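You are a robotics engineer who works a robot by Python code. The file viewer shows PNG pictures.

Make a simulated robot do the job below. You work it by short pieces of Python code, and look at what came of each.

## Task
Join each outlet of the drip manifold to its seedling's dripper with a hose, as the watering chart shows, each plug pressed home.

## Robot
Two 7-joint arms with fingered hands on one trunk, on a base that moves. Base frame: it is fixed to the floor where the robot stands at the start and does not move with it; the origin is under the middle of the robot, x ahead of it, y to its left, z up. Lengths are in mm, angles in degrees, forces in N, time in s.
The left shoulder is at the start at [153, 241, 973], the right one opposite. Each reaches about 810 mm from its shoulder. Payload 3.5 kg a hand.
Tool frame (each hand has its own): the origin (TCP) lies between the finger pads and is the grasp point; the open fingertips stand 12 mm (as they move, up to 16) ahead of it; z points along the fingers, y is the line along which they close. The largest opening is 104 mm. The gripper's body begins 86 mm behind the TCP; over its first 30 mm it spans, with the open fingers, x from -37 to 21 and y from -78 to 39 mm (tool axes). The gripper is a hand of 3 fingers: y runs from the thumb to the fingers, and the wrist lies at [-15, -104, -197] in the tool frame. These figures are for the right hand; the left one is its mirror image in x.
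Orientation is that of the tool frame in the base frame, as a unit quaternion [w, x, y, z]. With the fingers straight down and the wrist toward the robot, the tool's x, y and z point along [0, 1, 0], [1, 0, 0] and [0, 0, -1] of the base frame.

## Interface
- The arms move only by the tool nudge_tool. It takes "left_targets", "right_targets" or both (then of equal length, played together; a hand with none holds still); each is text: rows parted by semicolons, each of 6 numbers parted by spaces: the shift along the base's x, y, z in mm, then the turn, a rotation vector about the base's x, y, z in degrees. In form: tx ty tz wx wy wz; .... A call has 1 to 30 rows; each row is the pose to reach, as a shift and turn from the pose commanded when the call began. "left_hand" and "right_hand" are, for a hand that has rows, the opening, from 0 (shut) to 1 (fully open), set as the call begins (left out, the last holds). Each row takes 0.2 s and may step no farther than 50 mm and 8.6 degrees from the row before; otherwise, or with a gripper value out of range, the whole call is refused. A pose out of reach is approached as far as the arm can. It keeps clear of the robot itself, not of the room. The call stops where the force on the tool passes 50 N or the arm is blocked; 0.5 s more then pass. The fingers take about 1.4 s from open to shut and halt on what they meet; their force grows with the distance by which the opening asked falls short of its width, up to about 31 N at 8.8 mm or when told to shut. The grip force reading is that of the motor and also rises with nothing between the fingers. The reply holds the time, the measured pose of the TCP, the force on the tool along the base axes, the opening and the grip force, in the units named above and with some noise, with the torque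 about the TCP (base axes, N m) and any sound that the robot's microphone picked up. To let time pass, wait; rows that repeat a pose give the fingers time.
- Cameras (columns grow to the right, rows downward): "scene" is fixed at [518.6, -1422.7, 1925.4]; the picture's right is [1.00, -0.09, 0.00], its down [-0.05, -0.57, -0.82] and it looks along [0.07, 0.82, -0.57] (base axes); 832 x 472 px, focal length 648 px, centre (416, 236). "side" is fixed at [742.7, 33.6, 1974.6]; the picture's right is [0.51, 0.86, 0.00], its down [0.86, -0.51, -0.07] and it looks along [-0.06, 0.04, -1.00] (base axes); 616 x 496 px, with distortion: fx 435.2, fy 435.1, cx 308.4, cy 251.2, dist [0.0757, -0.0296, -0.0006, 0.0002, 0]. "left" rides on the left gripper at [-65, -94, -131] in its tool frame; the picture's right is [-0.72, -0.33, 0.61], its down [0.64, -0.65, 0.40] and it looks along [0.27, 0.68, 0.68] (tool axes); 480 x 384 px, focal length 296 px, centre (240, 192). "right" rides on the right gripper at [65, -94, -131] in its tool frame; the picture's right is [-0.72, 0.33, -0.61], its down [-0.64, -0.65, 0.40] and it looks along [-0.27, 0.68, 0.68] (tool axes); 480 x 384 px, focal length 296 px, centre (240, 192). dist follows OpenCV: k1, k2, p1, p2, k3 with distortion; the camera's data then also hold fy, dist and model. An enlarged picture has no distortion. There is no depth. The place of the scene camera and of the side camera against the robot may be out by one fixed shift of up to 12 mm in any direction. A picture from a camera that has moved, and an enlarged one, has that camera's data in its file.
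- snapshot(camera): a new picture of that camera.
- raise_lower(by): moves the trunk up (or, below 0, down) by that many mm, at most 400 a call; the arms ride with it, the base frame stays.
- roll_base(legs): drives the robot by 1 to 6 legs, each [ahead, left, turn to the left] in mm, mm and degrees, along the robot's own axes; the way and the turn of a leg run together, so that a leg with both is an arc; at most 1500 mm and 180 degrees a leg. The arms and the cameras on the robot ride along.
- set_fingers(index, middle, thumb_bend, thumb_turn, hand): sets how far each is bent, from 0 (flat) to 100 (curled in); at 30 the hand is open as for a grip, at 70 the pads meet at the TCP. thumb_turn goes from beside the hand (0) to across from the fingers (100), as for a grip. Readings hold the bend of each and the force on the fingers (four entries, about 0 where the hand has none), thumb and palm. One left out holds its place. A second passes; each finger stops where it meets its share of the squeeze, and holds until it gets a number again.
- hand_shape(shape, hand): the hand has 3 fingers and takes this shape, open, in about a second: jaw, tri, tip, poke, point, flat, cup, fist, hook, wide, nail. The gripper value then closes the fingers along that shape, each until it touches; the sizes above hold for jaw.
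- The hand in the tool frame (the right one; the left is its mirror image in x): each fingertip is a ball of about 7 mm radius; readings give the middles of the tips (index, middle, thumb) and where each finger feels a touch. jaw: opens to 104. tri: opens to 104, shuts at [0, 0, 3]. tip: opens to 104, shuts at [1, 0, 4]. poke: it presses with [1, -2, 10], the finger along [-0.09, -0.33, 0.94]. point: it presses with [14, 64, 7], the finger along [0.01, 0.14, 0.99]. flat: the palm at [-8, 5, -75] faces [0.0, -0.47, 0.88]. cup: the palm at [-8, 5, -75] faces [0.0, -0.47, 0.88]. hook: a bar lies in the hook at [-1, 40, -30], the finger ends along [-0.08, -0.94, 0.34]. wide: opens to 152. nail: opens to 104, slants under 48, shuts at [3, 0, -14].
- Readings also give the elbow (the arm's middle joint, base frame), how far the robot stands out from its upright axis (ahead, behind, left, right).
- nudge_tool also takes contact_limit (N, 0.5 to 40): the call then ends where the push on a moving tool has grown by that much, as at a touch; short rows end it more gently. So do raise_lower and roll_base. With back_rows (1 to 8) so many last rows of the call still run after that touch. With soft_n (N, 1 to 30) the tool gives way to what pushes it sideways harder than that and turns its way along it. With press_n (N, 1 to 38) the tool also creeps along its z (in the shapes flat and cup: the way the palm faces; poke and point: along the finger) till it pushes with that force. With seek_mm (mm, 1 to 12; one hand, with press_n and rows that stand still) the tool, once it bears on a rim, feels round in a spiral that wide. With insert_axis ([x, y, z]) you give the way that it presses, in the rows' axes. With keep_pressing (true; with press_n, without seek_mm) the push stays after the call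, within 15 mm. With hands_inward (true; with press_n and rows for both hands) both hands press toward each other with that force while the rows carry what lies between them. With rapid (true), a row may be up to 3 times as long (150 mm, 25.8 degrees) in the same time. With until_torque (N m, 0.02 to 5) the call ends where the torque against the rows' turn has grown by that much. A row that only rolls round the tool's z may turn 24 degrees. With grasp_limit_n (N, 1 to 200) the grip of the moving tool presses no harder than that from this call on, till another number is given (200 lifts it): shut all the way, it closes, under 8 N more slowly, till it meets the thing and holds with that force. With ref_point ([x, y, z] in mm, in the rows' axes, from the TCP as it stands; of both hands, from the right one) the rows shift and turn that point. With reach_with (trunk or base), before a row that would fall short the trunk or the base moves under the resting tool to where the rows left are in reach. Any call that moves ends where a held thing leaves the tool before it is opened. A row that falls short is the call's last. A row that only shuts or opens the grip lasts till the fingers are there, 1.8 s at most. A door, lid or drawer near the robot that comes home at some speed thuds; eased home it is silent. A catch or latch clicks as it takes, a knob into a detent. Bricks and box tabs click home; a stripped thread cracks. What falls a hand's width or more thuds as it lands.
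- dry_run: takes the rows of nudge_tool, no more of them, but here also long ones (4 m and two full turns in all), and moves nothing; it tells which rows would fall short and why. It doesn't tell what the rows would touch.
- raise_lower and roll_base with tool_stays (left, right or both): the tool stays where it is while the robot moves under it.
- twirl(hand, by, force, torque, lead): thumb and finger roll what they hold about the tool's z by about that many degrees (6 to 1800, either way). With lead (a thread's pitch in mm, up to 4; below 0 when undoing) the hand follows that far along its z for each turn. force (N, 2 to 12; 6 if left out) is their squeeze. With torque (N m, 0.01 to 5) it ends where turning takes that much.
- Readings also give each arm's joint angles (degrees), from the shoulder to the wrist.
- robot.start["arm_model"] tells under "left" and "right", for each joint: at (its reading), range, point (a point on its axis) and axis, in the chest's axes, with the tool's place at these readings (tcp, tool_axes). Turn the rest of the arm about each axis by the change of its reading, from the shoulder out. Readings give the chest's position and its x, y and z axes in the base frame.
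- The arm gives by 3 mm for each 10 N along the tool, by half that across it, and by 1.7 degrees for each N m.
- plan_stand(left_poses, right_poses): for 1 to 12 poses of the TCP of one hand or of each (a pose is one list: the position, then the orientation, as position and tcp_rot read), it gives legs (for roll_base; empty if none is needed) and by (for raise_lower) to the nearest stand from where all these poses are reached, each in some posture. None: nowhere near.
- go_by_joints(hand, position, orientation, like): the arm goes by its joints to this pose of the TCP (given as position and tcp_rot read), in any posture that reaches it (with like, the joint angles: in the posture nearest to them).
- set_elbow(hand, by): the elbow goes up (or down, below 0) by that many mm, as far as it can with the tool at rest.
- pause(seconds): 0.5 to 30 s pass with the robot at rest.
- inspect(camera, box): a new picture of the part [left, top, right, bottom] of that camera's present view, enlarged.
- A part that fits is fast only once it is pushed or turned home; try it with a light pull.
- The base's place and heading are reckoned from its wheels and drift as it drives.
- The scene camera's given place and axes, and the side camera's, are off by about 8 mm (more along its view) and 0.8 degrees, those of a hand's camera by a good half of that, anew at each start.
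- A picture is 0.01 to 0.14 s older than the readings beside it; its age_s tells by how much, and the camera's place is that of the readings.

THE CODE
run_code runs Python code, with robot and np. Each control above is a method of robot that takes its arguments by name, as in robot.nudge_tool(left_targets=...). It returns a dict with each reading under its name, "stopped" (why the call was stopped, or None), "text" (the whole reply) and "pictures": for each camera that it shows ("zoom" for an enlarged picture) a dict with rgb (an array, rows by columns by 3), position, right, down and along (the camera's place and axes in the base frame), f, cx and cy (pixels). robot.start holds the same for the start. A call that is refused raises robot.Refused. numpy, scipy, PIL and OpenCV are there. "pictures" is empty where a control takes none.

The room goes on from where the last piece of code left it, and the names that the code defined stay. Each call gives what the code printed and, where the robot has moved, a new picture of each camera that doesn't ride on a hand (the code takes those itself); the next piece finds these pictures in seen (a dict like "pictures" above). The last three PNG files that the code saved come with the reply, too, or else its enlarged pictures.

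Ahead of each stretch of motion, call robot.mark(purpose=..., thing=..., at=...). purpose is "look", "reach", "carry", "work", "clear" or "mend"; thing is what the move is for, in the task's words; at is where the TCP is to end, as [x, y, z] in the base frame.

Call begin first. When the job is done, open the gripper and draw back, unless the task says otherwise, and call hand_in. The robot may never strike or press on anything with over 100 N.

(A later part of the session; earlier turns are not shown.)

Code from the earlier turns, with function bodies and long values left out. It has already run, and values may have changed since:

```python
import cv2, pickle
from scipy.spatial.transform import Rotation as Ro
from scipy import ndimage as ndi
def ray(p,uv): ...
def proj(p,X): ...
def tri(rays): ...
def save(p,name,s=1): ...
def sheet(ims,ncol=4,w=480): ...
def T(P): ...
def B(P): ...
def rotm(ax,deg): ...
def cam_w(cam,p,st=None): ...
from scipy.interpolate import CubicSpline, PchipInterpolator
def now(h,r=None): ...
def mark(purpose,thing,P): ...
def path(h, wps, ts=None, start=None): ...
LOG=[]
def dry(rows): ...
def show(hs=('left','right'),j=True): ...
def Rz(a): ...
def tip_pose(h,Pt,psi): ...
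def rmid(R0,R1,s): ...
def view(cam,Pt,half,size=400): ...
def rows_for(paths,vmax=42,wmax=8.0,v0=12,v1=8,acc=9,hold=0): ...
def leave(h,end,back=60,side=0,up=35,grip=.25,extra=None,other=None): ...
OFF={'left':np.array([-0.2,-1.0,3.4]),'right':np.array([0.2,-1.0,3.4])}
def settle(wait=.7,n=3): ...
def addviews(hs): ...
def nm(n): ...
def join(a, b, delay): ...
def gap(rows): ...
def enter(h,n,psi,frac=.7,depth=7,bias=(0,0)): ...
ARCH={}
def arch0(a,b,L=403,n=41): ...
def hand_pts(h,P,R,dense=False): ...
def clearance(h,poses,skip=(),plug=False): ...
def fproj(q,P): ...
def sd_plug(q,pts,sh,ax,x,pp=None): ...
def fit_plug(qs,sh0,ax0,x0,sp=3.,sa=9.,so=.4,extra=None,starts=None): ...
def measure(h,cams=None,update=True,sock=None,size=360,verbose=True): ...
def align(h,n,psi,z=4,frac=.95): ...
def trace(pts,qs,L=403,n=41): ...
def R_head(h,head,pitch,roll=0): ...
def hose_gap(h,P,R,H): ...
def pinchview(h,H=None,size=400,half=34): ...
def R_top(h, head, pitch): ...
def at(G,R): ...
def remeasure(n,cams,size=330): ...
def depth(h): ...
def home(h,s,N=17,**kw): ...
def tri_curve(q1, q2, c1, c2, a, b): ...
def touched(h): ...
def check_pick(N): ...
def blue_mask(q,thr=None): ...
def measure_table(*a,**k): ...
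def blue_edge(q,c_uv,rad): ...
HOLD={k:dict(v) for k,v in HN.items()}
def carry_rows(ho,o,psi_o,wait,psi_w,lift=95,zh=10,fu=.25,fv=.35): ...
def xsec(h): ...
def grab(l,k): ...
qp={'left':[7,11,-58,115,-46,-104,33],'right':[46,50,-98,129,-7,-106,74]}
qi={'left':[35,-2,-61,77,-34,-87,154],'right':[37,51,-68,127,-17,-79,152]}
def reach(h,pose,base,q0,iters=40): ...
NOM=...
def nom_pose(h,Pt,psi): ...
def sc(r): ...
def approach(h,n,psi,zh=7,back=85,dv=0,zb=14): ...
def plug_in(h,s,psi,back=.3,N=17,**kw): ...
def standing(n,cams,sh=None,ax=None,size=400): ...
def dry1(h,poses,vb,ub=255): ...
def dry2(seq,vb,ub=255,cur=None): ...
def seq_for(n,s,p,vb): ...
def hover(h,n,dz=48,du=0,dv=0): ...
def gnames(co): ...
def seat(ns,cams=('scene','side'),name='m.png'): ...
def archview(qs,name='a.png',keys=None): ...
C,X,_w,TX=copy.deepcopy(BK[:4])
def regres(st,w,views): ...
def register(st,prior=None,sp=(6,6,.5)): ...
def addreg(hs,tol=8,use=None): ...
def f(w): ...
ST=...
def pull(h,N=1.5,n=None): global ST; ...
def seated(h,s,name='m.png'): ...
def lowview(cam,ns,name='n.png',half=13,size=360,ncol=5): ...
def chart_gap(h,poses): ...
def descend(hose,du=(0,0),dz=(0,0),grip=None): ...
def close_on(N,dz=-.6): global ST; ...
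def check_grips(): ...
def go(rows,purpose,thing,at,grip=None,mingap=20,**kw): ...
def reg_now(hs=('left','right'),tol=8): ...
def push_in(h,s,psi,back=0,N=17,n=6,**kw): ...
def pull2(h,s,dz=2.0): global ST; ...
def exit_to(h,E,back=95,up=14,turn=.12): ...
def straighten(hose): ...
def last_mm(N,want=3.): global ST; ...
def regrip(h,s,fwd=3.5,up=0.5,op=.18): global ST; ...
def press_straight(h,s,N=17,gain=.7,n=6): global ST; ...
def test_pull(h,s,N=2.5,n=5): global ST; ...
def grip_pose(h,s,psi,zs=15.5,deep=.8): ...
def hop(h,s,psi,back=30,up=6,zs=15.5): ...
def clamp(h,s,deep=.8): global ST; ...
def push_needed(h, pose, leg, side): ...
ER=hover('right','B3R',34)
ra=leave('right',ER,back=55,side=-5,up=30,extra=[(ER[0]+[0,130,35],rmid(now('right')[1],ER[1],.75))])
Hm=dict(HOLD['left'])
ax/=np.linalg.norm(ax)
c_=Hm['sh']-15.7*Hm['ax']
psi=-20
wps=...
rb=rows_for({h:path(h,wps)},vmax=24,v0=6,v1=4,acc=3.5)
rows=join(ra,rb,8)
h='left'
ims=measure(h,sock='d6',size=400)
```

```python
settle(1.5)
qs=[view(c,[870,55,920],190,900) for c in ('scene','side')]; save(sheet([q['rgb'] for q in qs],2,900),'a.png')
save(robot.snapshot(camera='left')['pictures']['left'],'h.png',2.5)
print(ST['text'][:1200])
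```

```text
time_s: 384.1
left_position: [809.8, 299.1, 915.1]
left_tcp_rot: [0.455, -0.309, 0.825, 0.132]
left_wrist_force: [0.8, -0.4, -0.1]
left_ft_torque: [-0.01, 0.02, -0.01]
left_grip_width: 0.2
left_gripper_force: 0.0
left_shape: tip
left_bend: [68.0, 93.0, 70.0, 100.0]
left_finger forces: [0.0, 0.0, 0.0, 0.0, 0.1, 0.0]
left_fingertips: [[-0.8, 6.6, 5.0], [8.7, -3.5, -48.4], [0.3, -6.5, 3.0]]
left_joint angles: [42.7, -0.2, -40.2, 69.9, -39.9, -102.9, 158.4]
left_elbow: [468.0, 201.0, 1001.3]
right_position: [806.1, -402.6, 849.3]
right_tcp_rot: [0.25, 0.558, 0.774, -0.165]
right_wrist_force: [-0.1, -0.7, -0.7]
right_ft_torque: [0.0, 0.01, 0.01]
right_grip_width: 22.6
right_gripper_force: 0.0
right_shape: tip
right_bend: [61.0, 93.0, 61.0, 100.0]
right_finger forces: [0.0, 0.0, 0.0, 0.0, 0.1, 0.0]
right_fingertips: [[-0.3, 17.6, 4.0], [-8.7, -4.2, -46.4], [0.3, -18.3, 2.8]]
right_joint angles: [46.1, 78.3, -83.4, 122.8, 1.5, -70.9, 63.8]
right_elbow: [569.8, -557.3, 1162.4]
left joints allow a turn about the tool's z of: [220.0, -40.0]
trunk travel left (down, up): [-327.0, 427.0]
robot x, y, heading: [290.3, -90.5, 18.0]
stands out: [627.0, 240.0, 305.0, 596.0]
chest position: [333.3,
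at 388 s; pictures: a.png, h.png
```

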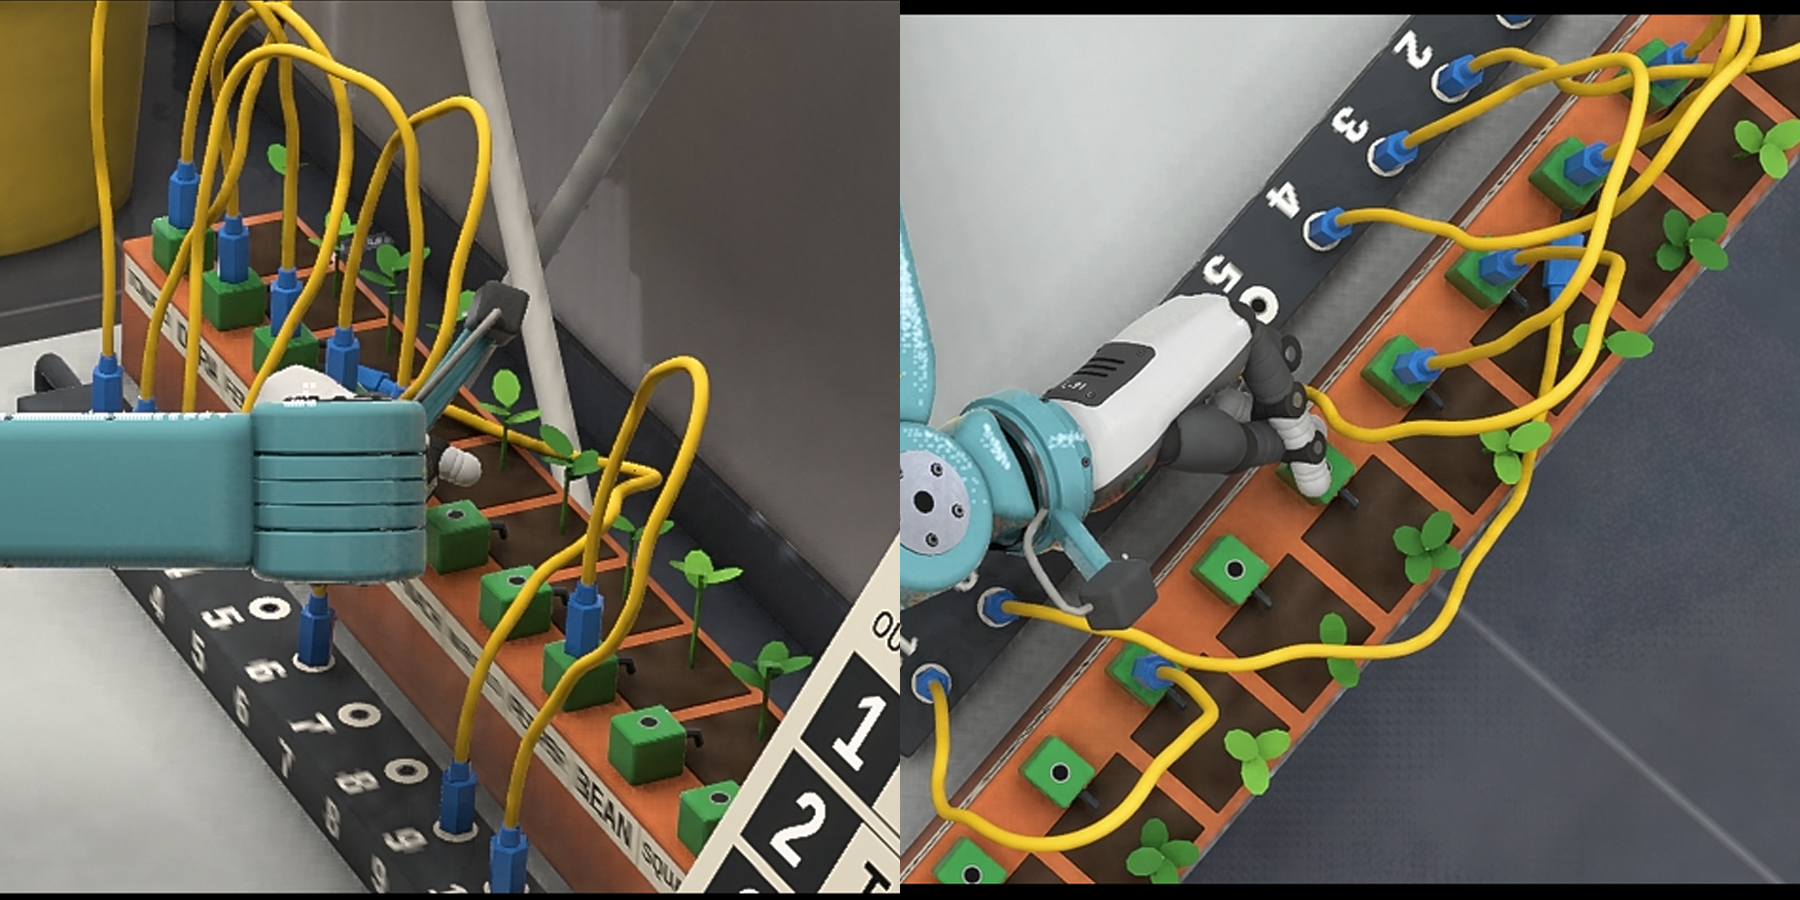

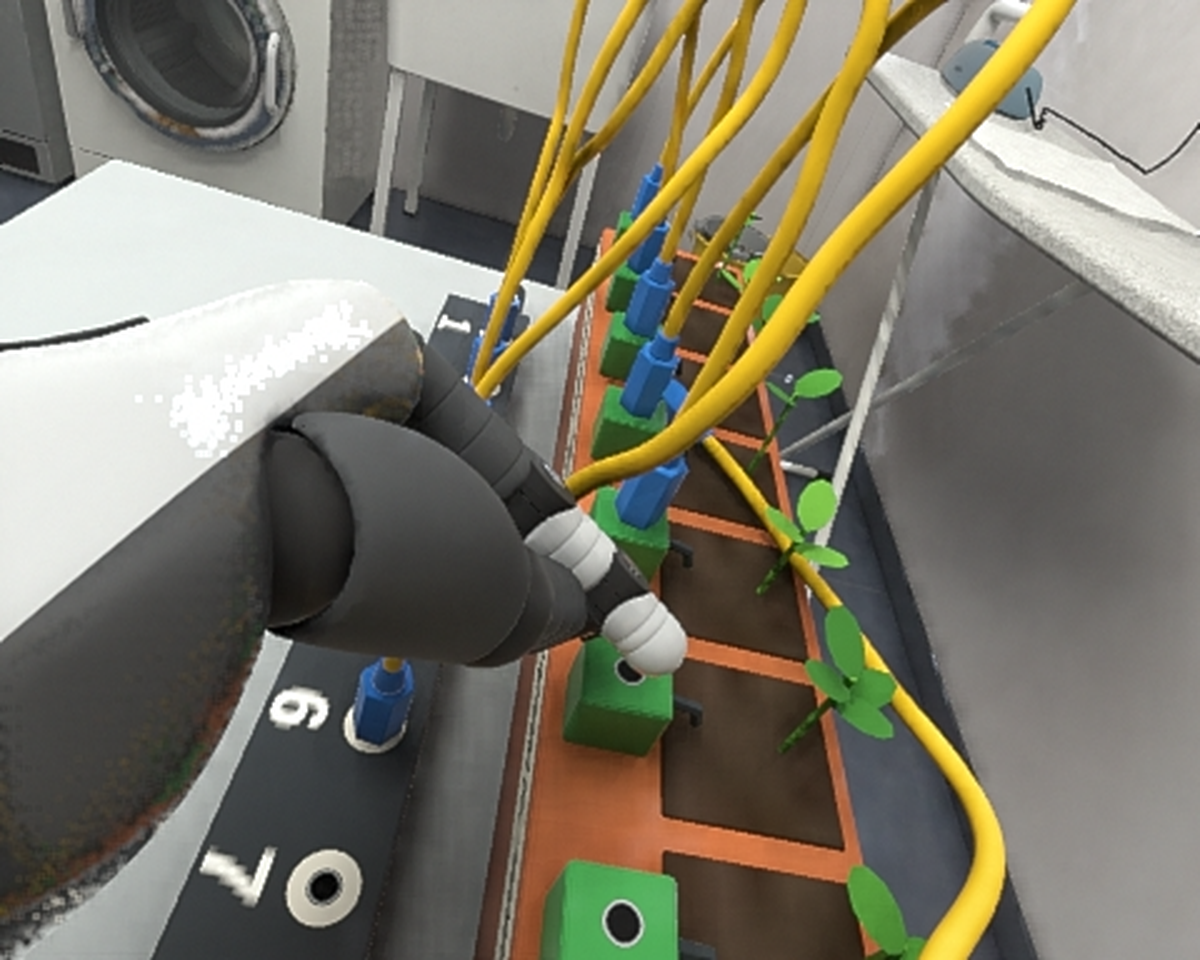

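```python
for l in LOG[-5:]: print(grab(l,'time_s'),grab(l,'left_grip_width'),grab(l,'left_gripper_force'),grab(l,'left_finger forces'),grab(l,'left_bend'),grab(l,'left_fingertips'),grab(l,'left_touch'),grab(l,'heard'),grab(l,'left_wrist_force'))
qL=cam_w('left',robot.snapshot(camera='left')['pictures']['left'])
c1=np.array([(458,755),(468,700),(492,640),(530,585),(575,555),(608,525),(622,490),(655,478),(635,468),(590,460),(540,447),(490,430),(440,408),(400,392)],float)
c2=np.array([(108,606),(160,615),(210,630),(260,652),(320,665),(380,658),(440,652),(500,650),(545,620),(575,560),(615,510),(635,440),(650,380),(657,300)],float)
def tri_poly(q1,q2,c1,c2,n=90):
    def rs(c):
        c=np.array(c,float); d=np.r_[0,np.cumsum(np.linalg.norm(np.diff(c,axis=0),axis=1))]; return PchipInterpolator(d,c)(np.linspace(0,d[-1],n))
    A_,Bc=rs(c1),rs(c2); r1=[ray(q1,p) for p in A_]; r2=[ray(q2,p) for p in Bc]
    d1=np.array([r[1] for r in r1]); d2=np.array([r[1] for r in r2]); nn=np.cross(d1[:,None],d2[None]); Cst=np.abs(nn@(r1[0][0]-r2[0][0]))/np.linalg.norm(nn,axis=2)
    D=np.full((n,n),1e9); D[0,0]=Cst[0,0]
    for i in range(n):
        for j in range(n):
            if i or j: D[i,j]=Cst[i,j]+min(D[i-1,j]+1 if i else 1e9,D[i,j-1]+1 if j else 1e9,D[i-1,j-1] if i and j else 1e9)
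    i=j=n-1; pts=[]
    while i or j:
        pts.append(T(tri([r1[i],r2[j]])[0])); o=[(D[i-1,j-1] if i and j else 1e9,-1,-1),(D[i-1,j]+1 if i else 1e9,-1,0),(D[i,j-1]+1 if j else 1e9,0,-1)]; _,di,dj=min(o); i+=di; j+=dj
    return ndi.gaussian_filter1d(np.array(pts[::-1]),2,axis=0,mode='nearest')
H9=tri_poly(qs[0],qs[1],c1,c2)
H9=trace(H9[::4],qs+[qL]); L_=np.r_[0,np.cumsum(np.linalg.norm(np.diff(H9,axis=0),axis=1))]
print([(int(l_),*np.round(p_).astype(int).tolist()) for l_,p_ in zip(L_[::2],H9[::2])],L_[-1])
ims=[]
for q in qs+[qL]:
    im=q['rgb'].copy()
    for uv in proj(q,B(H9)): cv2.circle(im,(int(uv[0]),int(uv[1])),2,(255,0,0),-1)
    ims.append(im)
save(sheet(ims,3,660),'a.png')
```

```text
373.4 11.7 14.2 [12.5, 0.0, 0.0, 0.0, 12.7, 0.0] [68.0, 100.0, 66.0, 100.0] [[-1.1, 9.6, 2.1], [8.4, -2.3, -58.8], [1.3, -13.8, 3.5]] [[-1.2, 5.8, 4.0], -, [0.1, -7.8, 3.9]] None [-1.0, 0.0, 0.4]
374.2 11.7 13.8 [12.6, 0.0, 0.0, 0.1, 12.7, 0.0] [68.0, 100.0, 66.0, 100.0] [[-1.1, 9.6, 2.1], [8.4, -2.3, -58.8], [1.3, -13.8, 3.5]] [[-1.7, 5.6, 3.6], -, [-0.3, -8.0, 4.1]] None [-0.8, -0.1, -0.3]
375.6 11.7 14.2 [12.7, 0.0, 0.0, 0.0, 12.6, 0.0] [68.0, 100.0, 66.0, 100.0] [[-1.1, 9.6, 2.1], [8.4, -2.3, -58.8], [1.3, -13.8, 3.5]] [[-0.3, 5.7, 4.4], -, [0.0, -7.8, 3.9]] None [0.0, 0.4, 0.0]
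382.5 9.6 4.7 [4.4, 0.0, 0.0, 0.1, 4.5, 0.0] [66.0, 97.0, 67.0, 100.0] [[-0.8, 12.2, 3.5], [9.0, -4.6, -53.7], [0.1, -11.6, 3.3]] [[-2.6, 6.6, 6.5], -, [-0.6, -7.3, 5.6]] None [-1.3, -1.0, -0.2]
384.1 0.2 0.0 [0.0, 0.0, 0.0, 0.0, 0.1, 0.0] [68.0, 93.0, 70.0, 100.0] [[-0.8, 6.6, 5.0], [8.7, -3.5, -48.4], [0.3, -6.5, 3.0]] None None [0.8, -0.4, -0.1]
[(0, 809, -85, 873), (20, 814, -83, 892), (40, 825, -78, 908), (60, 840, -72, 921), (79, 852, -68, 935), (100, 870, -64, 944), (119, 885, -54, 945), (139, 898, -39, 943), (158, 909, -25, 938), (177, 921, -13, 928), (197, 935, -2, 920), (216, 946, 12, 912), (236, 950, 29, 905), (255, 948, 47, 898), (275, 947, 66, 892), (295, 946, 85, 885), (315, 943, 104, 879), (335, 939, 123, 875), (355, 930, 141, 874), (375, 918, 156, 877), (395, 906, 171, 880)] 395.0533420027431
at 390 s; pictures: a.png
```

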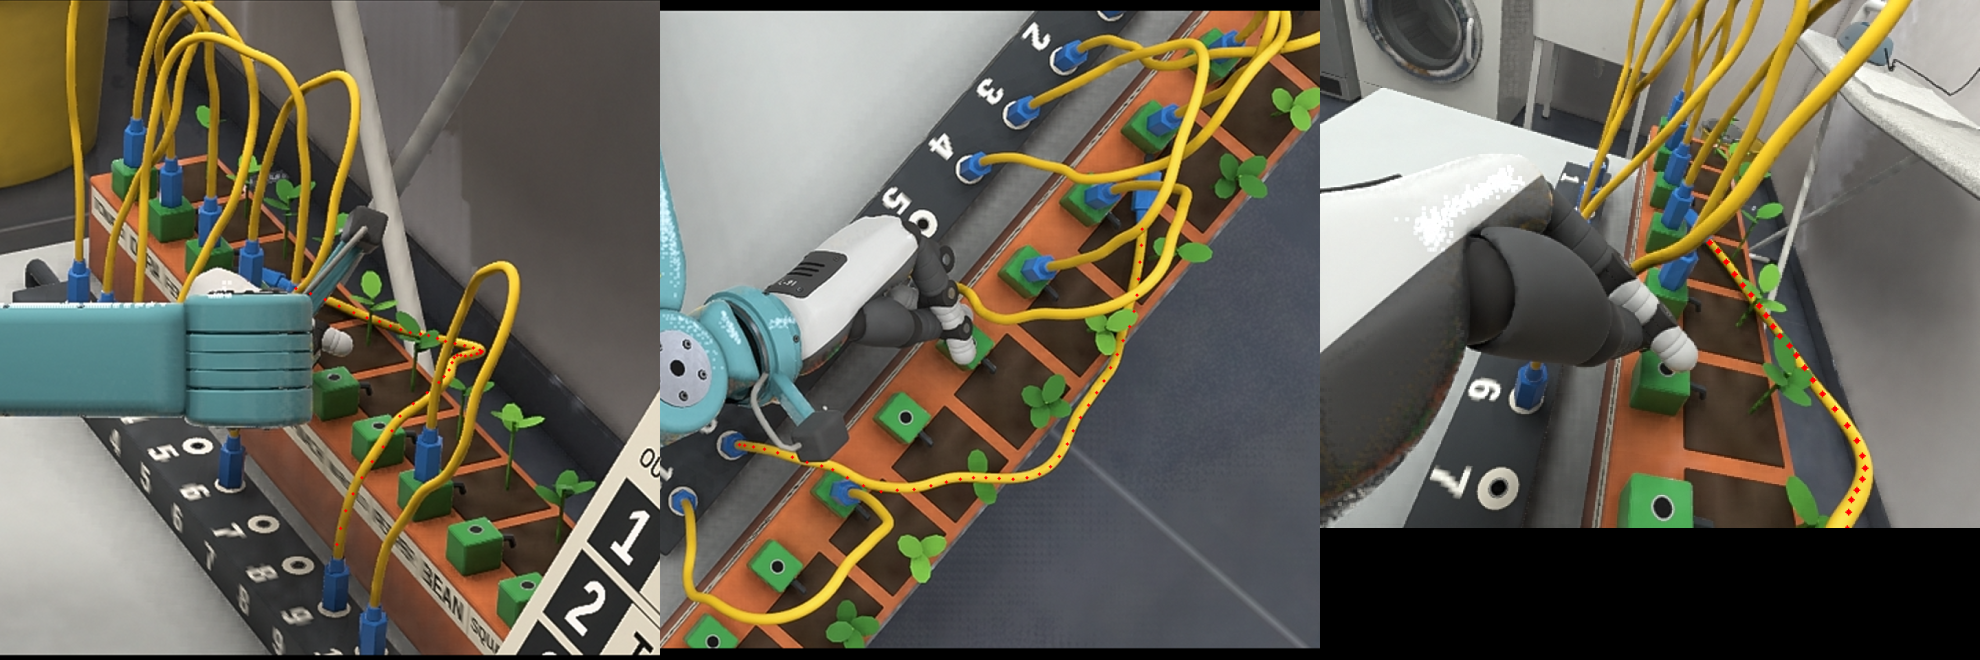

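```python
qz=[view(c,[920,20,905],70,660) for c in ('scene','side','left')]
ims=[]
for q in qz:
    im=q['rgb'].copy()
    for uv in proj(q,B(H9)): cv2.circle(im,(int(uv[0]),int(uv[1])),2,(255,0,0),-1)
    for g_ in range(0,660,100): cv2.line(im,(g_,0),(g_,6),(255,0,255),1); cv2.line(im,(0,g_),(6,g_),(255,0,255),1)
    ims.append(im)
save(sheet(ims,3,660),'a.png')
```

```text
at 393 s; pictures: a.png
```

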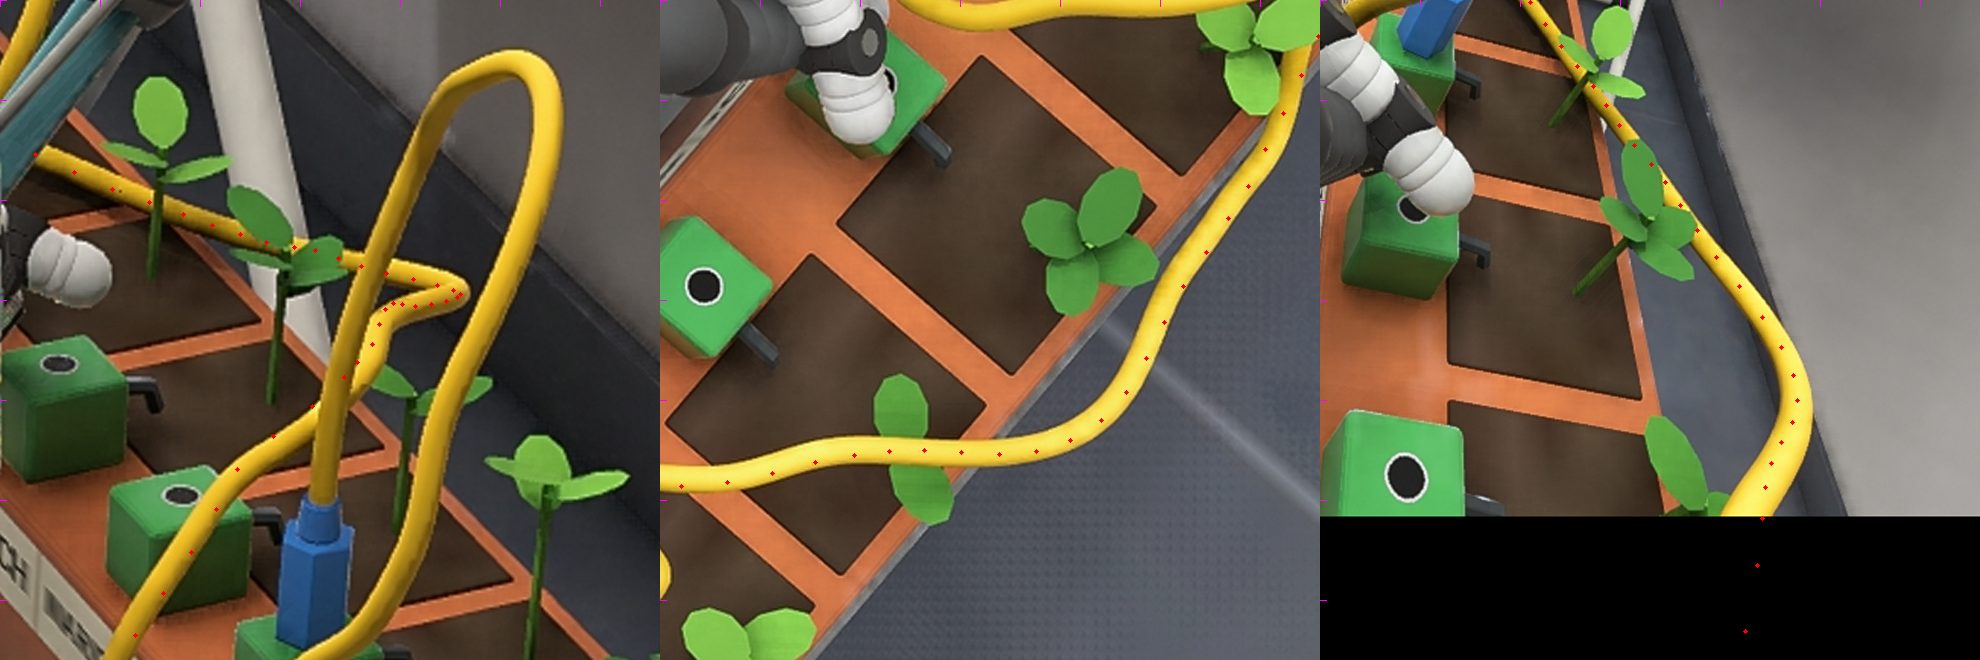

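```python
def tp(a,b): return T(tri([ray(qz[0],np.array(a,float)),ray(qz[1],np.array(b,float))])[0])
c6=tp((285,265),(430,245)); c7=tp((412,400),(250,450)); c5=tp((162,165),(590,45))
tips6=[tp((232,188),(470,170)),tp((230,250),(365,205)),tp((340,245),(495,275)),tp((330,280),(410,314))]
tips7=[tp((372,368),(242,376)),tp((490,378),(275,522))]
print(c5,c6,c7,np.round(tips6),np.round(tips7))
LEAF=[]
for c_,ts_ in ((c6,tips6),(c7,tips7)):
    LEAF+=[(np.array([c_[0],c_[1],z_]),1.5) for z_ in np.arange(870,c_[2],5)]
    for t_ in ts_: LEAF+=[(c_+(t_-c_)*f_,r_) for f_,r_ in ((.35,4),(.6,5),(.8,4))]
def leaf_gap(h,poses,open_=6):
    O=np.array([l_[0] for l_ in LEAF]); ro=np.array([l_[1] for l_ in LEAF]); best=(99,)
    for i,(P,R) in enumerate(poses):
        for k,p,r in hand_pts(h,P,R,True):
            if k in('thumb','index'): p=p+R[:,1]*(open_ if k=='index' else -open_)*max(0,1+((p-P)@R[:,2])/80)
            d=(np.linalg.norm(O-p,axis=1)-ro-r).min()
            if d<best[0]: best=(round(d),k,i)
    return best
qs=[view(c,[880,50,915],150,900) for c in ('scene','side')]; qL=cam_w('left',robot.snapshot(camera='left')['pictures']['left'])
H9=trace(H9,qs+[qL]); L_=np.r_[0,np.cumsum(np.linalg.norm(np.diff(H9,axis=0),axis=1))]
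print([(int(l_),*np.round(p_).astype(int).tolist()) for l_,p_ in zip(L_[::2],H9[::2])])
ARCH.pop('o9',None)
def pinch_R(t,yaw,pitch):
    # z from yaw and pitch (0 = straight down), y as near the forward direction as is square to the hose
    z=Rz(yaw)@np.array([np.sin(np.radians(pitch)),0,-np.cos(np.radians(pitch))]); y=np.cross(t,z); y/=np.linalg.norm(y)
    if y@(Rz(yaw)@[1,0,1.])<0: y=-y
    return np.array([np.cross(y,z),y,z]).T
res=[]
for i in (19,20,21,22,23,24):
    t=H9[i+1]-H9[i-1]; t/=np.linalg.norm(t)
    for yaw in (0,20,40,60):
        for pitch in (20,35,50):
            R=pinch_R(t,yaw,pitch); P=H9[i]+R[:,2]*1.5-R@OFF['right']; cl=clearance('right',[(P,R)]*3); hg=min(hose_gap('right',P,R,H9).values())
            worst=min([v_[0] for v_ in cl.values()]+[15])
            res.append((min(worst,hg,leaf_gap('right',[(P,R)])[0]),int(L_[i]),yaw,pitch,round(np.degrees(np.arcsin(t@R[:,2]))),cl,hg,leaf_gap('right',[(P,R)]),i))
res.sort(key=lambda r:-r[0])
for r in res[:14]:
    i=r[-1]; t=H9[i+1]-H9[i-1]; t/=np.linalg.norm(t); R=pinch_R(t,r[2],r[3]); P=H9[i]-R@OFF['right']
    print(r,[sc(reach('right',(P,R),(252,vb_,0),qp['right'],60)) for vb_ in (-173,-100,-40)])
```

```text
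[923.2 104.4 900.3] [924.   48.  905.1] [923.8 -10.3 903.7] [[918.  63. 918.]
 [907.  43. 915.]
 [939.  52. 905.]
 [929.  34. 908.]] [[915.  -2. 909.]
 [936. -20. 912.]]
[(0, 809, -85, 873), (20, 814, -82, 892), (40, 826, -77, 907), (60, 842, -71, 919), (80, 851, -66, 934), (100, 869, -65, 945), (120, 883, -54, 947), (140, 897, -40, 944), (160, 908, -26, 937), (179, 920, -13, 928), (199, 934, -2, 921), (218, 946, 12, 913), (238, 950, 29, 905), (258, 948, 47, 898), (278, 947, 66, 892), (298, 946, 85, 885), (318, 943, 104, 879), (338, 939, 123, 875), (358, 930, 141, 873), (378, 918, 156, 877), (398, 906, 171, 880)]
(11, 209, 60, 20, 44, {}, 12, (11, 'index', 0), 21) [-173, -138, -123]
(9, 209, 60, 35, 58, {}, 9, (11, 'thumb', 0), 21) [-130, -95, -96]
(5, 209, 60, 50, 72, {'hose o10': (10, 'palm', 2)}, 7, (5, 'thumb', 0), 21) [-105, -87, -69]
(5, 238, 20, 35, 30, {'hose o6': (9, 'palm', 0)}, 9, (5, 'thumb', 0), 24) [-185, -29, 19]
(4, 218, 20, 35, 48, {'hose o6': (5, 'palm', 2)}, 5, (4, 'thumb', 0), 22) [-227, 0, 17]
(4, 228, 20, 35, 40, {'hose o6': (9, 'palm', 0)}, 6, (4, 'thumb', 0), 23) [-204, 2, 19]
(3, 189, 40, 20, 41, {}, 11, (3, 'thumb', 0), 19) [-134, -105, -85]
(3, 199, 60, 20, 40, {}, 12, (3, 'thumb', 0), 20) [-155, -104, -104]
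(2, 228, 40, 35, 50, {'hose o6': (10, 'cam', 0), 'hose o10': (6, 'palm', 0)}, 3, (2, 'thumb', 0), 23) [-161, 8, 22]
(2, 238, 20, 50, 30, {}, 4, (2, 'thumb', 0), 24) [-126, -9, 19]
(1, 189, 20, 35, 53, {'hose o6': (2, 'palm', 2)}, 1, (2, 'thumb', 0), 19) [-271, -82, 12]
(1, 189, 60, 20, 39, {}, 12, (1, 'thumb', 0), 19) [-142, -104, -91]
(1, 199, 60, 35, 54, {'hose o10': (12, 'palm', 2)}, 11, (1, 'thumb', 0), 20) [-111, -89, -78]
(1, 218, 40, 35, 57, {'hose o6': (1, 'cam', 2), 'hose o10': (14, 'palm', 0)}, 3, (5, 'thumb', 0), 22) [-193, 6, 20]
at 395 s; pictures: 1900_zoom.png, 1901_zoom.png
```

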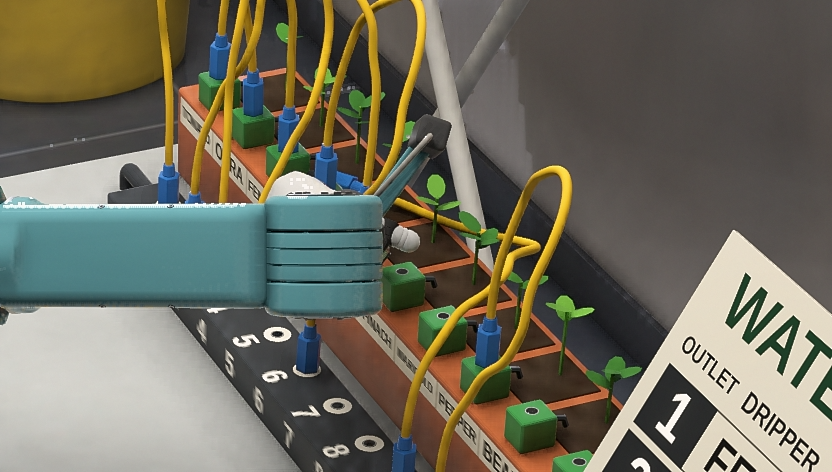

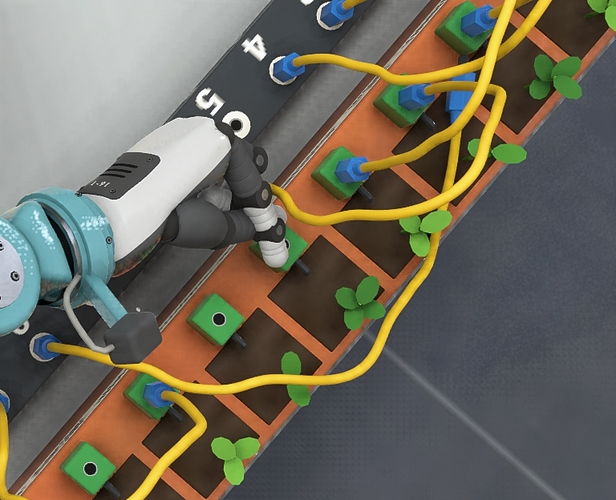

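```python
A9=arch0('o9','d6'); A9[:,1]+=-12*np.sin(np.linspace(0,2*np.pi,41))
ARCH['o9']=A9[:30]
HOLD['right']=dict(NOM['right'])
for psi in (35,45,50,55,60,65,70):
    E=tip_pose('right',TX['d6']+[0,0,-11],psi); E1=tip_pose('right',TX['d6']+[0,0,7],psi)
    print(psi,clearance('right',[E,E,E1,E]),[sc(reach('right',E,(252,vb_,0),qi['right'],60)) for vb_ in (-173,-130,-100,-60)])
ARCH.pop('o9')
res=[]
for i in (20,21,22,23,24,25):
    t=H9[i+1]-H9[i-1]; t/=np.linalg.norm(t)
    for yaw in (-10,5,20,35):
        for pitch in (15,25,35,45):
            R=pinch_R(t,yaw,pitch); P=H9[i]+R[:,2]*1.5-R@OFF['left']; cl=clearance('left',[(P,R)]*3); hg=min(hose_gap('left',P,R,H9).values())
            worst=min([v_[0] for v_ in cl.values()]+[15])
            res.append((min(worst,hg,leaf_gap('left',[(P,R)])[0]),int(L_[i]),yaw,pitch,round(np.degrees(np.arcsin(t@R[:,2]))),cl,hg,leaf_gap('left',[(P,R)]),i))
res.sort(key=lambda r:-r[0])
for r in res[:12]:
    i=r[-1]; t=H9[i+1]-H9[i-1]; t/=np.linalg.norm(t); R=pinch_R(t,r[2],r[3]); P=H9[i]-R@OFF['left']
    print(r,sc(reach('left',(P,R),(252,-173,0),ST['left_joint angles'],60)),np.round(R[:,1],2))
```

```text
35 {'hose o6': (-6, 'thumb', 0)} [-314, -105, -35, 5]
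45 {'hose o6': (-11, 'thumb', 3)} [-103, -25, 4, 11]
50 {'hose o6': (-10, 'thumb', 2)} [-92, 1, 7, 13]
55 {'hose o6': (-9, 'thumb', 2)} [-80, 5, 10, 16]
60 {'hose o6': (-6, 'thumb', 2)} [-39, 7, 12, 18]
65 {'hose o6': (-2, 'thumb', 2)} [-3, 9, 14, 20]
70 {'hose o6': (2, 'thumb', 2)} [2, 11, 17, 22]
(5, 199, 35, 45, 66, {'hose o6': (5, 'palm', 0), 'hose o10': (13, 'palm', 2)}, 8, (7, 'thumb', 0), 20) 52 [ 0.7 -0.7  0.2]
(5, 209, 35, 45, 66, {'hose o6': (8, 'palm', 2)}, 7, (5, 'thumb', 0), 21) 48 [ 0.8 -0.5  0.4]
(5, 228, 35, 35, 48, {'hose o6': (6, 'palm', 2)}, 8, (5, 'thumb', 0), 23) 41 [0.9 0.  0.5]
(4, 238, 35, 35, 38, {'hose o6': (7, 'palm', 2)}, 10, (4, 'thumb', 0), 24) 37 [0.8 0.2 0.6]
(2, 238, 20, 45, 30, {'hose o6': (2, 'palm', 2)}, 3, (6, 'thumb', 0), 24) 38 [0.7 0.3 0.7]
(2, 248, 35, 45, 34, {'plug d8': (12, 'cam', 0), 'hose o10': (13, 'cam', 2)}, 2, (4, 'thumb', 0), 25) 31 [0.6 0.3 0.7]
(1, 228, 20, 45, 41, {'hose o6': (4, 'palm', 0)}, 6, (1, 'thumb', 0), 23) 40 [0.7 0.2 0.7]
(0, 238, 35, 45, 41, {}, 8, (0, 'thumb', 0), 24) 32 [0.7 0.3 0.7]
(0, 248, 35, 35, 32, {'hose o6': (4, 'palm', 2), 'hose o10': (10, 'cam', 0)}, 6, (0, 'thumb', 0), 25) 36 [0.8 0.3 0.6]
(-1, 218, 20, 45, 52, {'hose o6': (3, 'palm', 0)}, 8, (-1, 'thumb', 0), 22) 44 [ 0.7 -0.   0.7]
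(-1, 218, 35, 35, 55, {'hose o6': (-1, 'palm', 0)}, 7, (7, 'thumb', 0), 22) 46 [ 0.9 -0.2  0.4]
(-1, 218, 35, 45, 62, {}, 7, (-1, 'thumb', 0), 22) 40 [ 0.8 -0.1  0.6]
at 395 s; pictures: none, as the robot has not moved
```

```python
res=[]
for i in (21,22,23,24):
    t=H9[i+1]-H9[i-1]; t/=np.linalg.norm(t)
    for yaw in (15,25,35,45):
        for pitch in (20,30,40,50):
          for tw in (-15,0,15):
            R=pinch_R(t,yaw,pitch)@rotm([0,0,1],tw); P=H9[i]+R[:,2]*1.5-R@OFF['left']; cl=clearance('left',[(P,R)]*3); hg=hose_gap('left',P,R,H9)
            worst=min([v_[0] for v_ in cl.values()]+[15]); lg=leaf_gap('left',[(P,R)])
            res.append((min(worst+4,hg['cam']-8,hg['thumb'],hg['palm']-5,hg['middle'],lg[0]+2),int(L_[i]),yaw,pitch,tw,round(np.degrees(np.arcsin(t@R[:,2]))),round(np.degrees(np.arcsin(t@R[:,1]))),cl,hg,lg,i))
res.sort(key=lambda r:-r[0])
for r in res[:10]: print(r)
```

```text
(9, 209, 45, 40, 15, 64, -6, {'hose o6': (5, 'palm', 0)}, {'thumb': 10, 'index': 10, 'middle': 17, 'palm': 23, 'cam': 75}, (9, 'index', 0), 21)
(8, 209, 35, 50, 15, 70, -5, {'hose o6': (7, 'palm', 0)}, {'thumb': 8, 'index': 9, 'middle': 11, 'palm': 15, 'cam': 37}, (7, 'thumb', 0), 21)
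(8, 209, 45, 40, 0, 64, 0, {'hose o6': (9, 'palm', 0)}, {'thumb': 8, 'index': 12, 'middle': 16, 'palm': 25, 'cam': 58}, (11, 'thumb', 0), 21)
(8, 218, 45, 40, 15, 63, -7, {'hose o6': (5, 'palm', 0)}, {'thumb': 8, 'index': 10, 'middle': 16, 'palm': 24, 'cam': 41}, (6, 'thumb', 0), 22)
(7, 209, 45, 30, -15, 54, 9, {'hose o6': (6, 'palm', 0)}, {'thumb': 7, 'index': 14, 'middle': 21, 'palm': 38, 'cam': 54}, (8, 'thumb', 0), 21)
(7, 209, 45, 50, 15, 74, -4, {'hose o10': (8, 'palm', 2)}, {'thumb': 8, 'index': 9, 'middle': 11, 'palm': 12, 'cam': 59}, (9, 'index', 0), 21)
(7, 228, 45, 30, 0, 49, 0, {'hose o6': (7, 'palm', 2)}, {'thumb': 8, 'index': 13, 'middle': 19, 'palm': 34, 'cam': 24}, (5, 'thumb', 0), 23)
(6, 209, 45, 50, 0, 74, 0, {'hose o10': (8, 'palm', 2)}, {'thumb': 6, 'index': 11, 'middle': 10, 'palm': 14, 'cam': 36}, (8, 'thumb', 0), 21)
(6, 218, 45, 40, 0, 63, 0, {'hose o6': (15, 'palm', 2)}, {'thumb': 6, 'index': 12, 'middle': 15, 'palm': 24, 'cam': 23}, (5, 'thumb', 0), 22)
(6, 228, 45, 20, -15, 42, 11, {'hose o6': (7, 'palm', 0)}, {'thumb': 6, 'index': 15, 'middle': 23, 'palm': 45, 'cam': 36}, (8, 'thumb', 0), 23)
at 395 s; pictures: none, as the robot has not moved
```

```python
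h='left'; iH=23
def hose_pose(H,i,yaw=45,pitch=30,dz=0):
    t=H[i+1]-H[i-1]; t/=np.linalg.norm(t); R=pinch_R(t,yaw,pitch); return H[i]+R[:,2]*(1.5-dz)-R@OFF[h],R
P,R=now(h); E=hose_pose(H9,iH,dz=26)
print(np.degrees(Ro.from_matrix(R.T@E[1]).as_rotvec()),E[0])
best=[]
for w1 in ([845,25,930],[850,20,945],[835,15,935]):
  for w2 in ([870,12,950],[885,10,955],[900,10,955]):
    wps=[(np.array(w1,float),rmid(R,E[1],.12)),(np.array(w2,float),rmid(R,E[1],.7)),E]
    ra=rows_for({h:path(h,wps)},vmax=36,v0=8,v1=4,acc=8); ps=ra[h]
    hg=[hose_gap(h,*p_,H9) for p_ in ps]; hg={k_:min(g_[k_] for g_ in hg) for k_ in hg[0]}
    print(w1,w2,len(ps),clearance(h,ps[2:]),hg,leaf_gap(h,ps))
```

```text
[ 19.8  32.6 116.5] [940.4  10.  933. ]
[845, 25, 930] [870, 12, 950] 19 {'hose o6': (-11, 'middle', 7)} {'thumb': 11, 'index': 27, 'middle': 34, 'palm': 52, 'cam': 49} (12, 'thumb', 17)
[845, 25, 930] [885, 10, 955] 19 {'hose o6': (-11, 'middle', 6)} {'thumb': 11, 'index': 27, 'middle': 34, 'palm': 52, 'cam': 49} (13, 'thumb', 17)
[845, 25, 930] [900, 10, 955] 19 {'hose o6': (-10, 'middle', 4)} {'thumb': 11, 'index': 27, 'middle': 34, 'palm': 52, 'cam': 49} (13, 'thumb', 17)
[850, 20, 945] [870, 12, 950] 19 {'hose o6': (-10, 'middle', 5)} {'thumb': 11, 'index': 27, 'middle': 34, 'palm': 52, 'cam': 49} (12, 'thumb', 17)
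[850, 20, 945] [885, 10, 955] 19 {'hose o6': (-10, 'middle', 5)} {'thumb': 11, 'index': 27, 'middle': 34, 'palm': 52, 'cam': 49} (13, 'thumb', 17)
[850, 20, 945] [900, 10, 955] 19 {'hose o6': (-10, 'middle', 5)} {'thumb': 11, 'index': 27, 'middle': 34, 'palm': 52, 'cam': 49} (13, 'thumb', 17)
[835, 15, 935] [870, 12, 950] 19 {'hose o6': (-10, 'middle', 6)} {'thumb': 11, 'index': 27, 'middle': 34, 'palm': 52, 'cam': 49} (13, 'thumb', 17)
[835, 15, 935] [885, 10, 955] 19 {'hose o6': (-10, 'middle', 5)} {'thumb': 11, 'index': 27, 'middle': 34, 'palm': 52, 'cam': 49} (13, 'thumb', 17)
[835, 15, 935] [900, 10, 955] 19 {'hose o6': (-9, 'middle', 5)} {'thumb': 11, 'index': 27, 'middle': 34, 'palm': 52, 'cam': 49} (13, 'thumb', 17)
at 395 s; pictures: none, as the robot has not moved
```

```python
wps=[(np.array([848,12,934.]),rmid(R,E[1],.12)),(np.array([888,0,955.]),rmid(R,E[1],.68)),E]
ra=rows_for({h:path(h,wps)},vmax=36,v0=8,v1=4,acc=8); ps=ra[h]
hg=[hose_gap(h,*p_,H9) for p_ in ps]; print({k_:min(g_[k_] for g_ in hg) for k_ in hg[0]},[clearance(h,[p_]*3) for p_ in ps[2::3]],leaf_gap(h,ps))
if go(ra,'mend','the loose hose 9, to lift its plug off the tray',E[0],grip={h:.2}):
    qs=[view(c,[880,50,915],150,900) for c in ('scene','side')]; qL=cam_w('left',robot.snapshot(camera='left')['pictures']['left'])
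    ims,qp_=pinchview(h,H9,size=500,half=50); save(sheet(ims,3,500),'m.png'); save(sheet([q['rgb'] for q in qs],2,800),'a.png')
```

```text
{'thumb': 11, 'index': 27, 'middle': 34, 'palm': 52, 'cam': 49} [{'hose o6': (2, 'index', 2)}, {'hose o6': (-3, 'middle', 2)}, {'hose o6': (-1, 'middle', 0)}, {}, {}, {}] (12, 'thumb', 16)
t 401.4 stopped None {}
  l pinch [941.6  11.1 930.4] F [ 0.3 -0.2 -0.1] w 21.2 g 0.0 tips [[0.1, 16.9, 4.0], [1.0, -18.1, 3.3]] q [64, 19, -67, 74, -1, -68, 52]
  r pinch [ 649.4 -622.7  845. ] F [-0.2  0.2  0.2] w 22.6 g 0.2 tips [[-0.3, 17.6, 4.0], [0.3, -18.3, 2.8]] q [46, 78, -83, 123, 1, -71, 64]
at 401 s; pictures: scene, side, m.png, a.png
```

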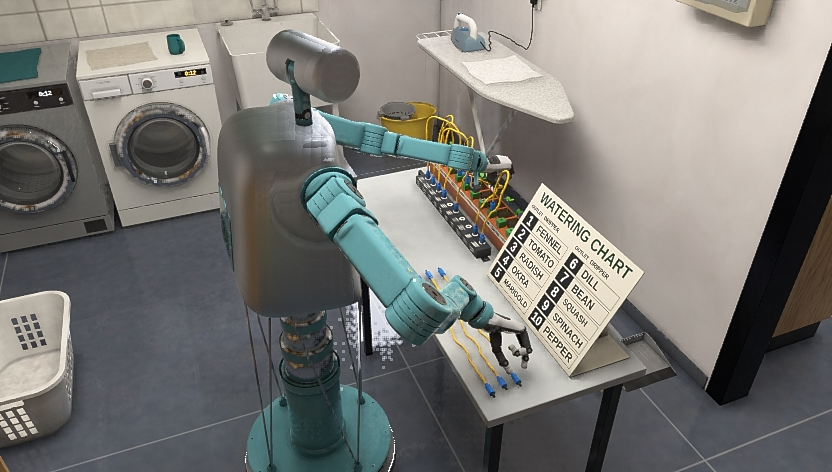

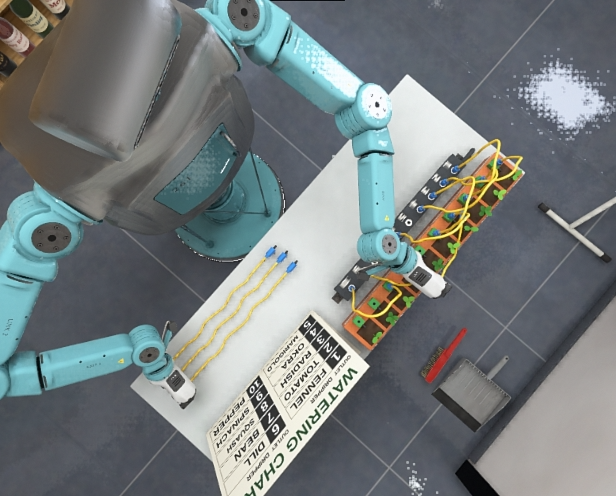

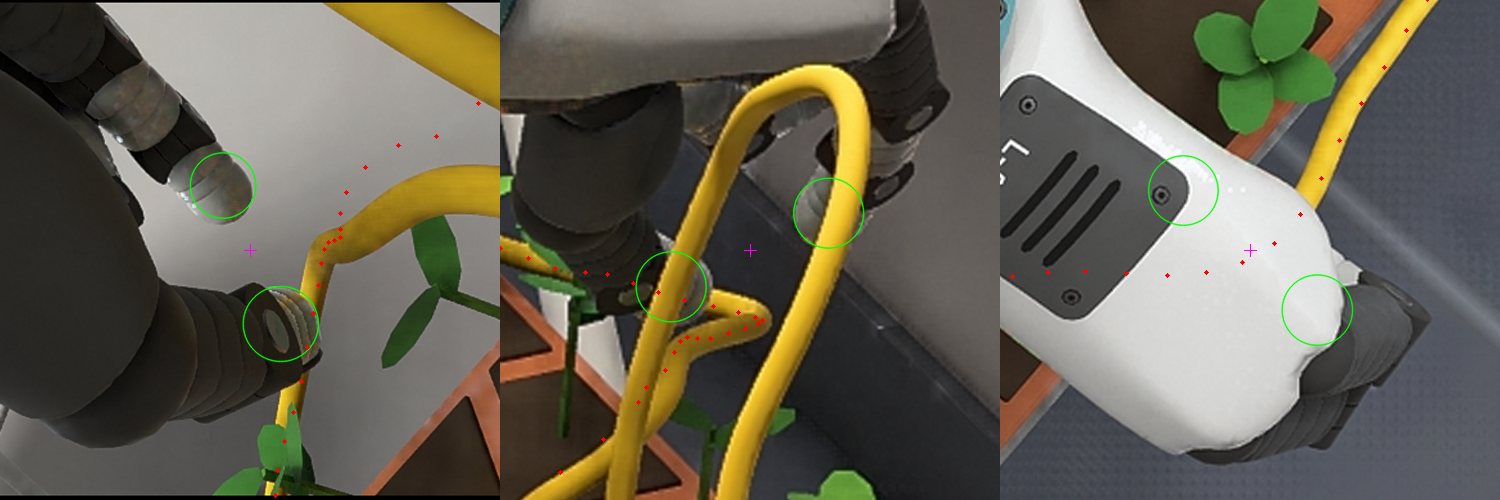

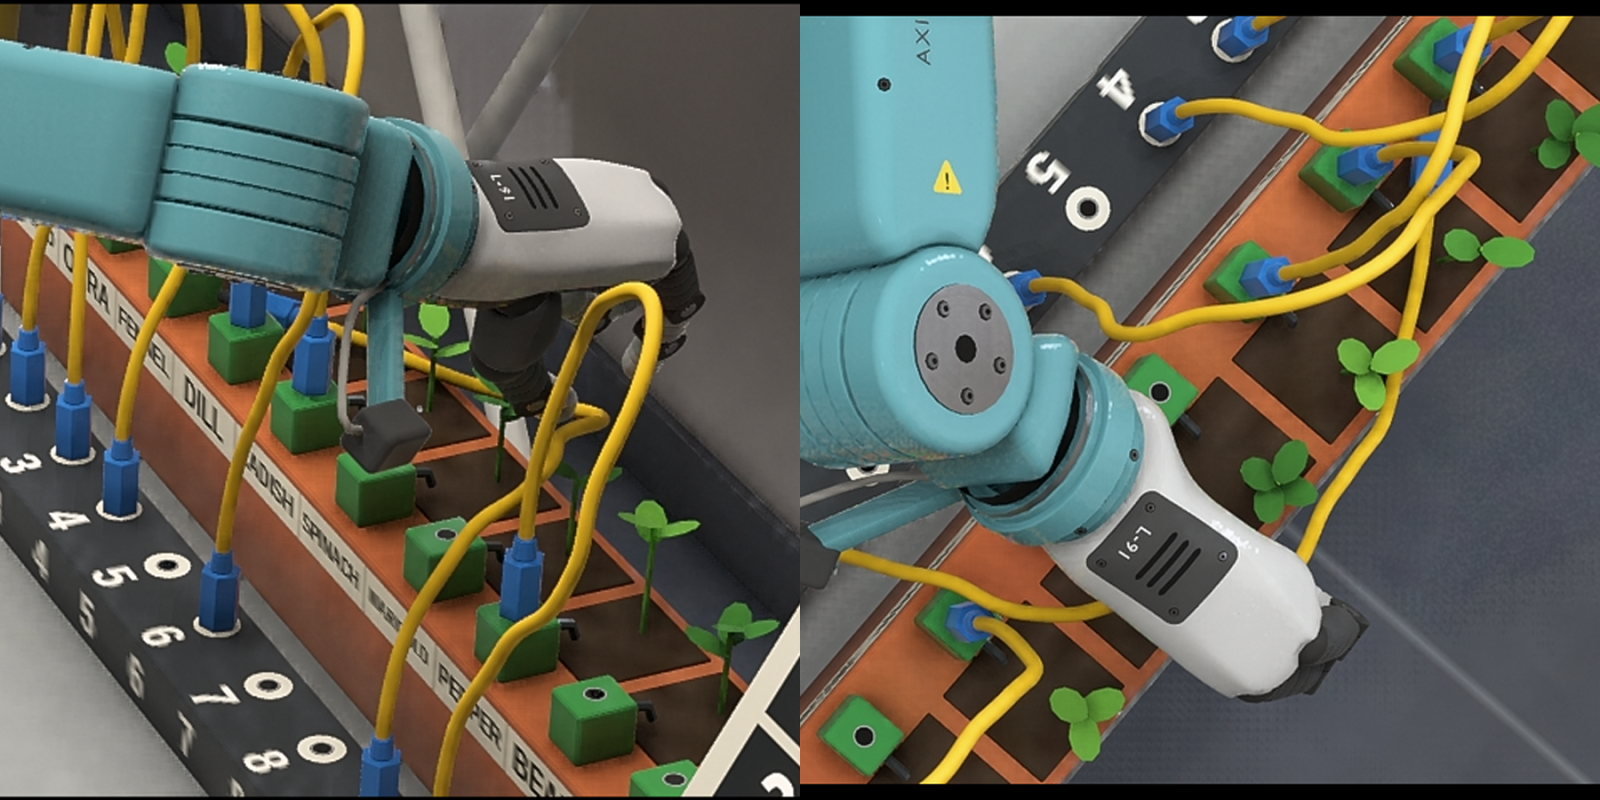

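```python
qh=view('left',H9[21],75,800)
H9b=H9.copy(); w_=np.exp(-((np.arange(41)-16)/5.)**2); H9b[:,2]-=11*w_; H9b[:,1]+=2*w_
H9=trace(H9b,qs+[qh,qL]); L_=np.r_[0,np.cumsum(np.linalg.norm(np.diff(H9,axis=0),axis=1))]
print([(int(l_),*np.round(p_).astype(int).tolist()) for l_,p_ in zip(L_[18:28],H9[18:28])])
ims=[]
for q in (qh,view('scene',H9[21],75,800),view('side',H9[21],75,800)):
    im=q['rgb'].copy()
    for j,uv in enumerate(proj(q,B(H9))): cv2.circle(im,(int(uv[0]),int(uv[1])),3,(0,0,255) if j in(23,24) else (255,0,0),-1)
    ims.append(im)
save(sheet(ims,3,640),'m.png')
R=now(h)[1]
for j in (22,23,24):
    t=H9[j+1]-H9[j-1]; t/=np.linalg.norm(t); Pj=H9[j]+R[:,2]*1.5-R@OFF[h]; print(j,R.T@t,hose_gap(h,Pj,R,H9),leaf_gap(h,[(Pj,R)]),clearance(h,[(Pj,R)]*3))
```

```text
[(179, 918, -13, 925), (190, 926, -6, 924), (201, 933, 2, 921), (212, 939, 10, 918), (222, 945, 18, 914), (232, 950, 25, 909), (241, 952, 33, 904), (251, 950, 41, 900), (260, 948, 50, 898), (270, 948, 59, 895)]
22 [0.5 0.3 0.8] {'thumb': 5, 'index': 15, 'middle': 21, 'palm': 44, 'cam': 30} (6, 'thumb', 0) {'hose o6': (9, 'palm', 0)}
23 [0.5 0.1 0.8] {'thumb': 5, 'index': 14, 'middle': 19, 'palm': 44, 'cam': 22} (1, 'thumb', 0) {'hose o6': (2, 'palm', 0)}
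24 [ 0.7 -0.2  0.7] {'thumb': 9, 'index': 11, 'middle': 18, 'palm': 42, 'cam': 16} (-6, 'thumb', 0) {'hose o6': (-6, 'palm', 0)}
at 401 s; pictures: m.png
```

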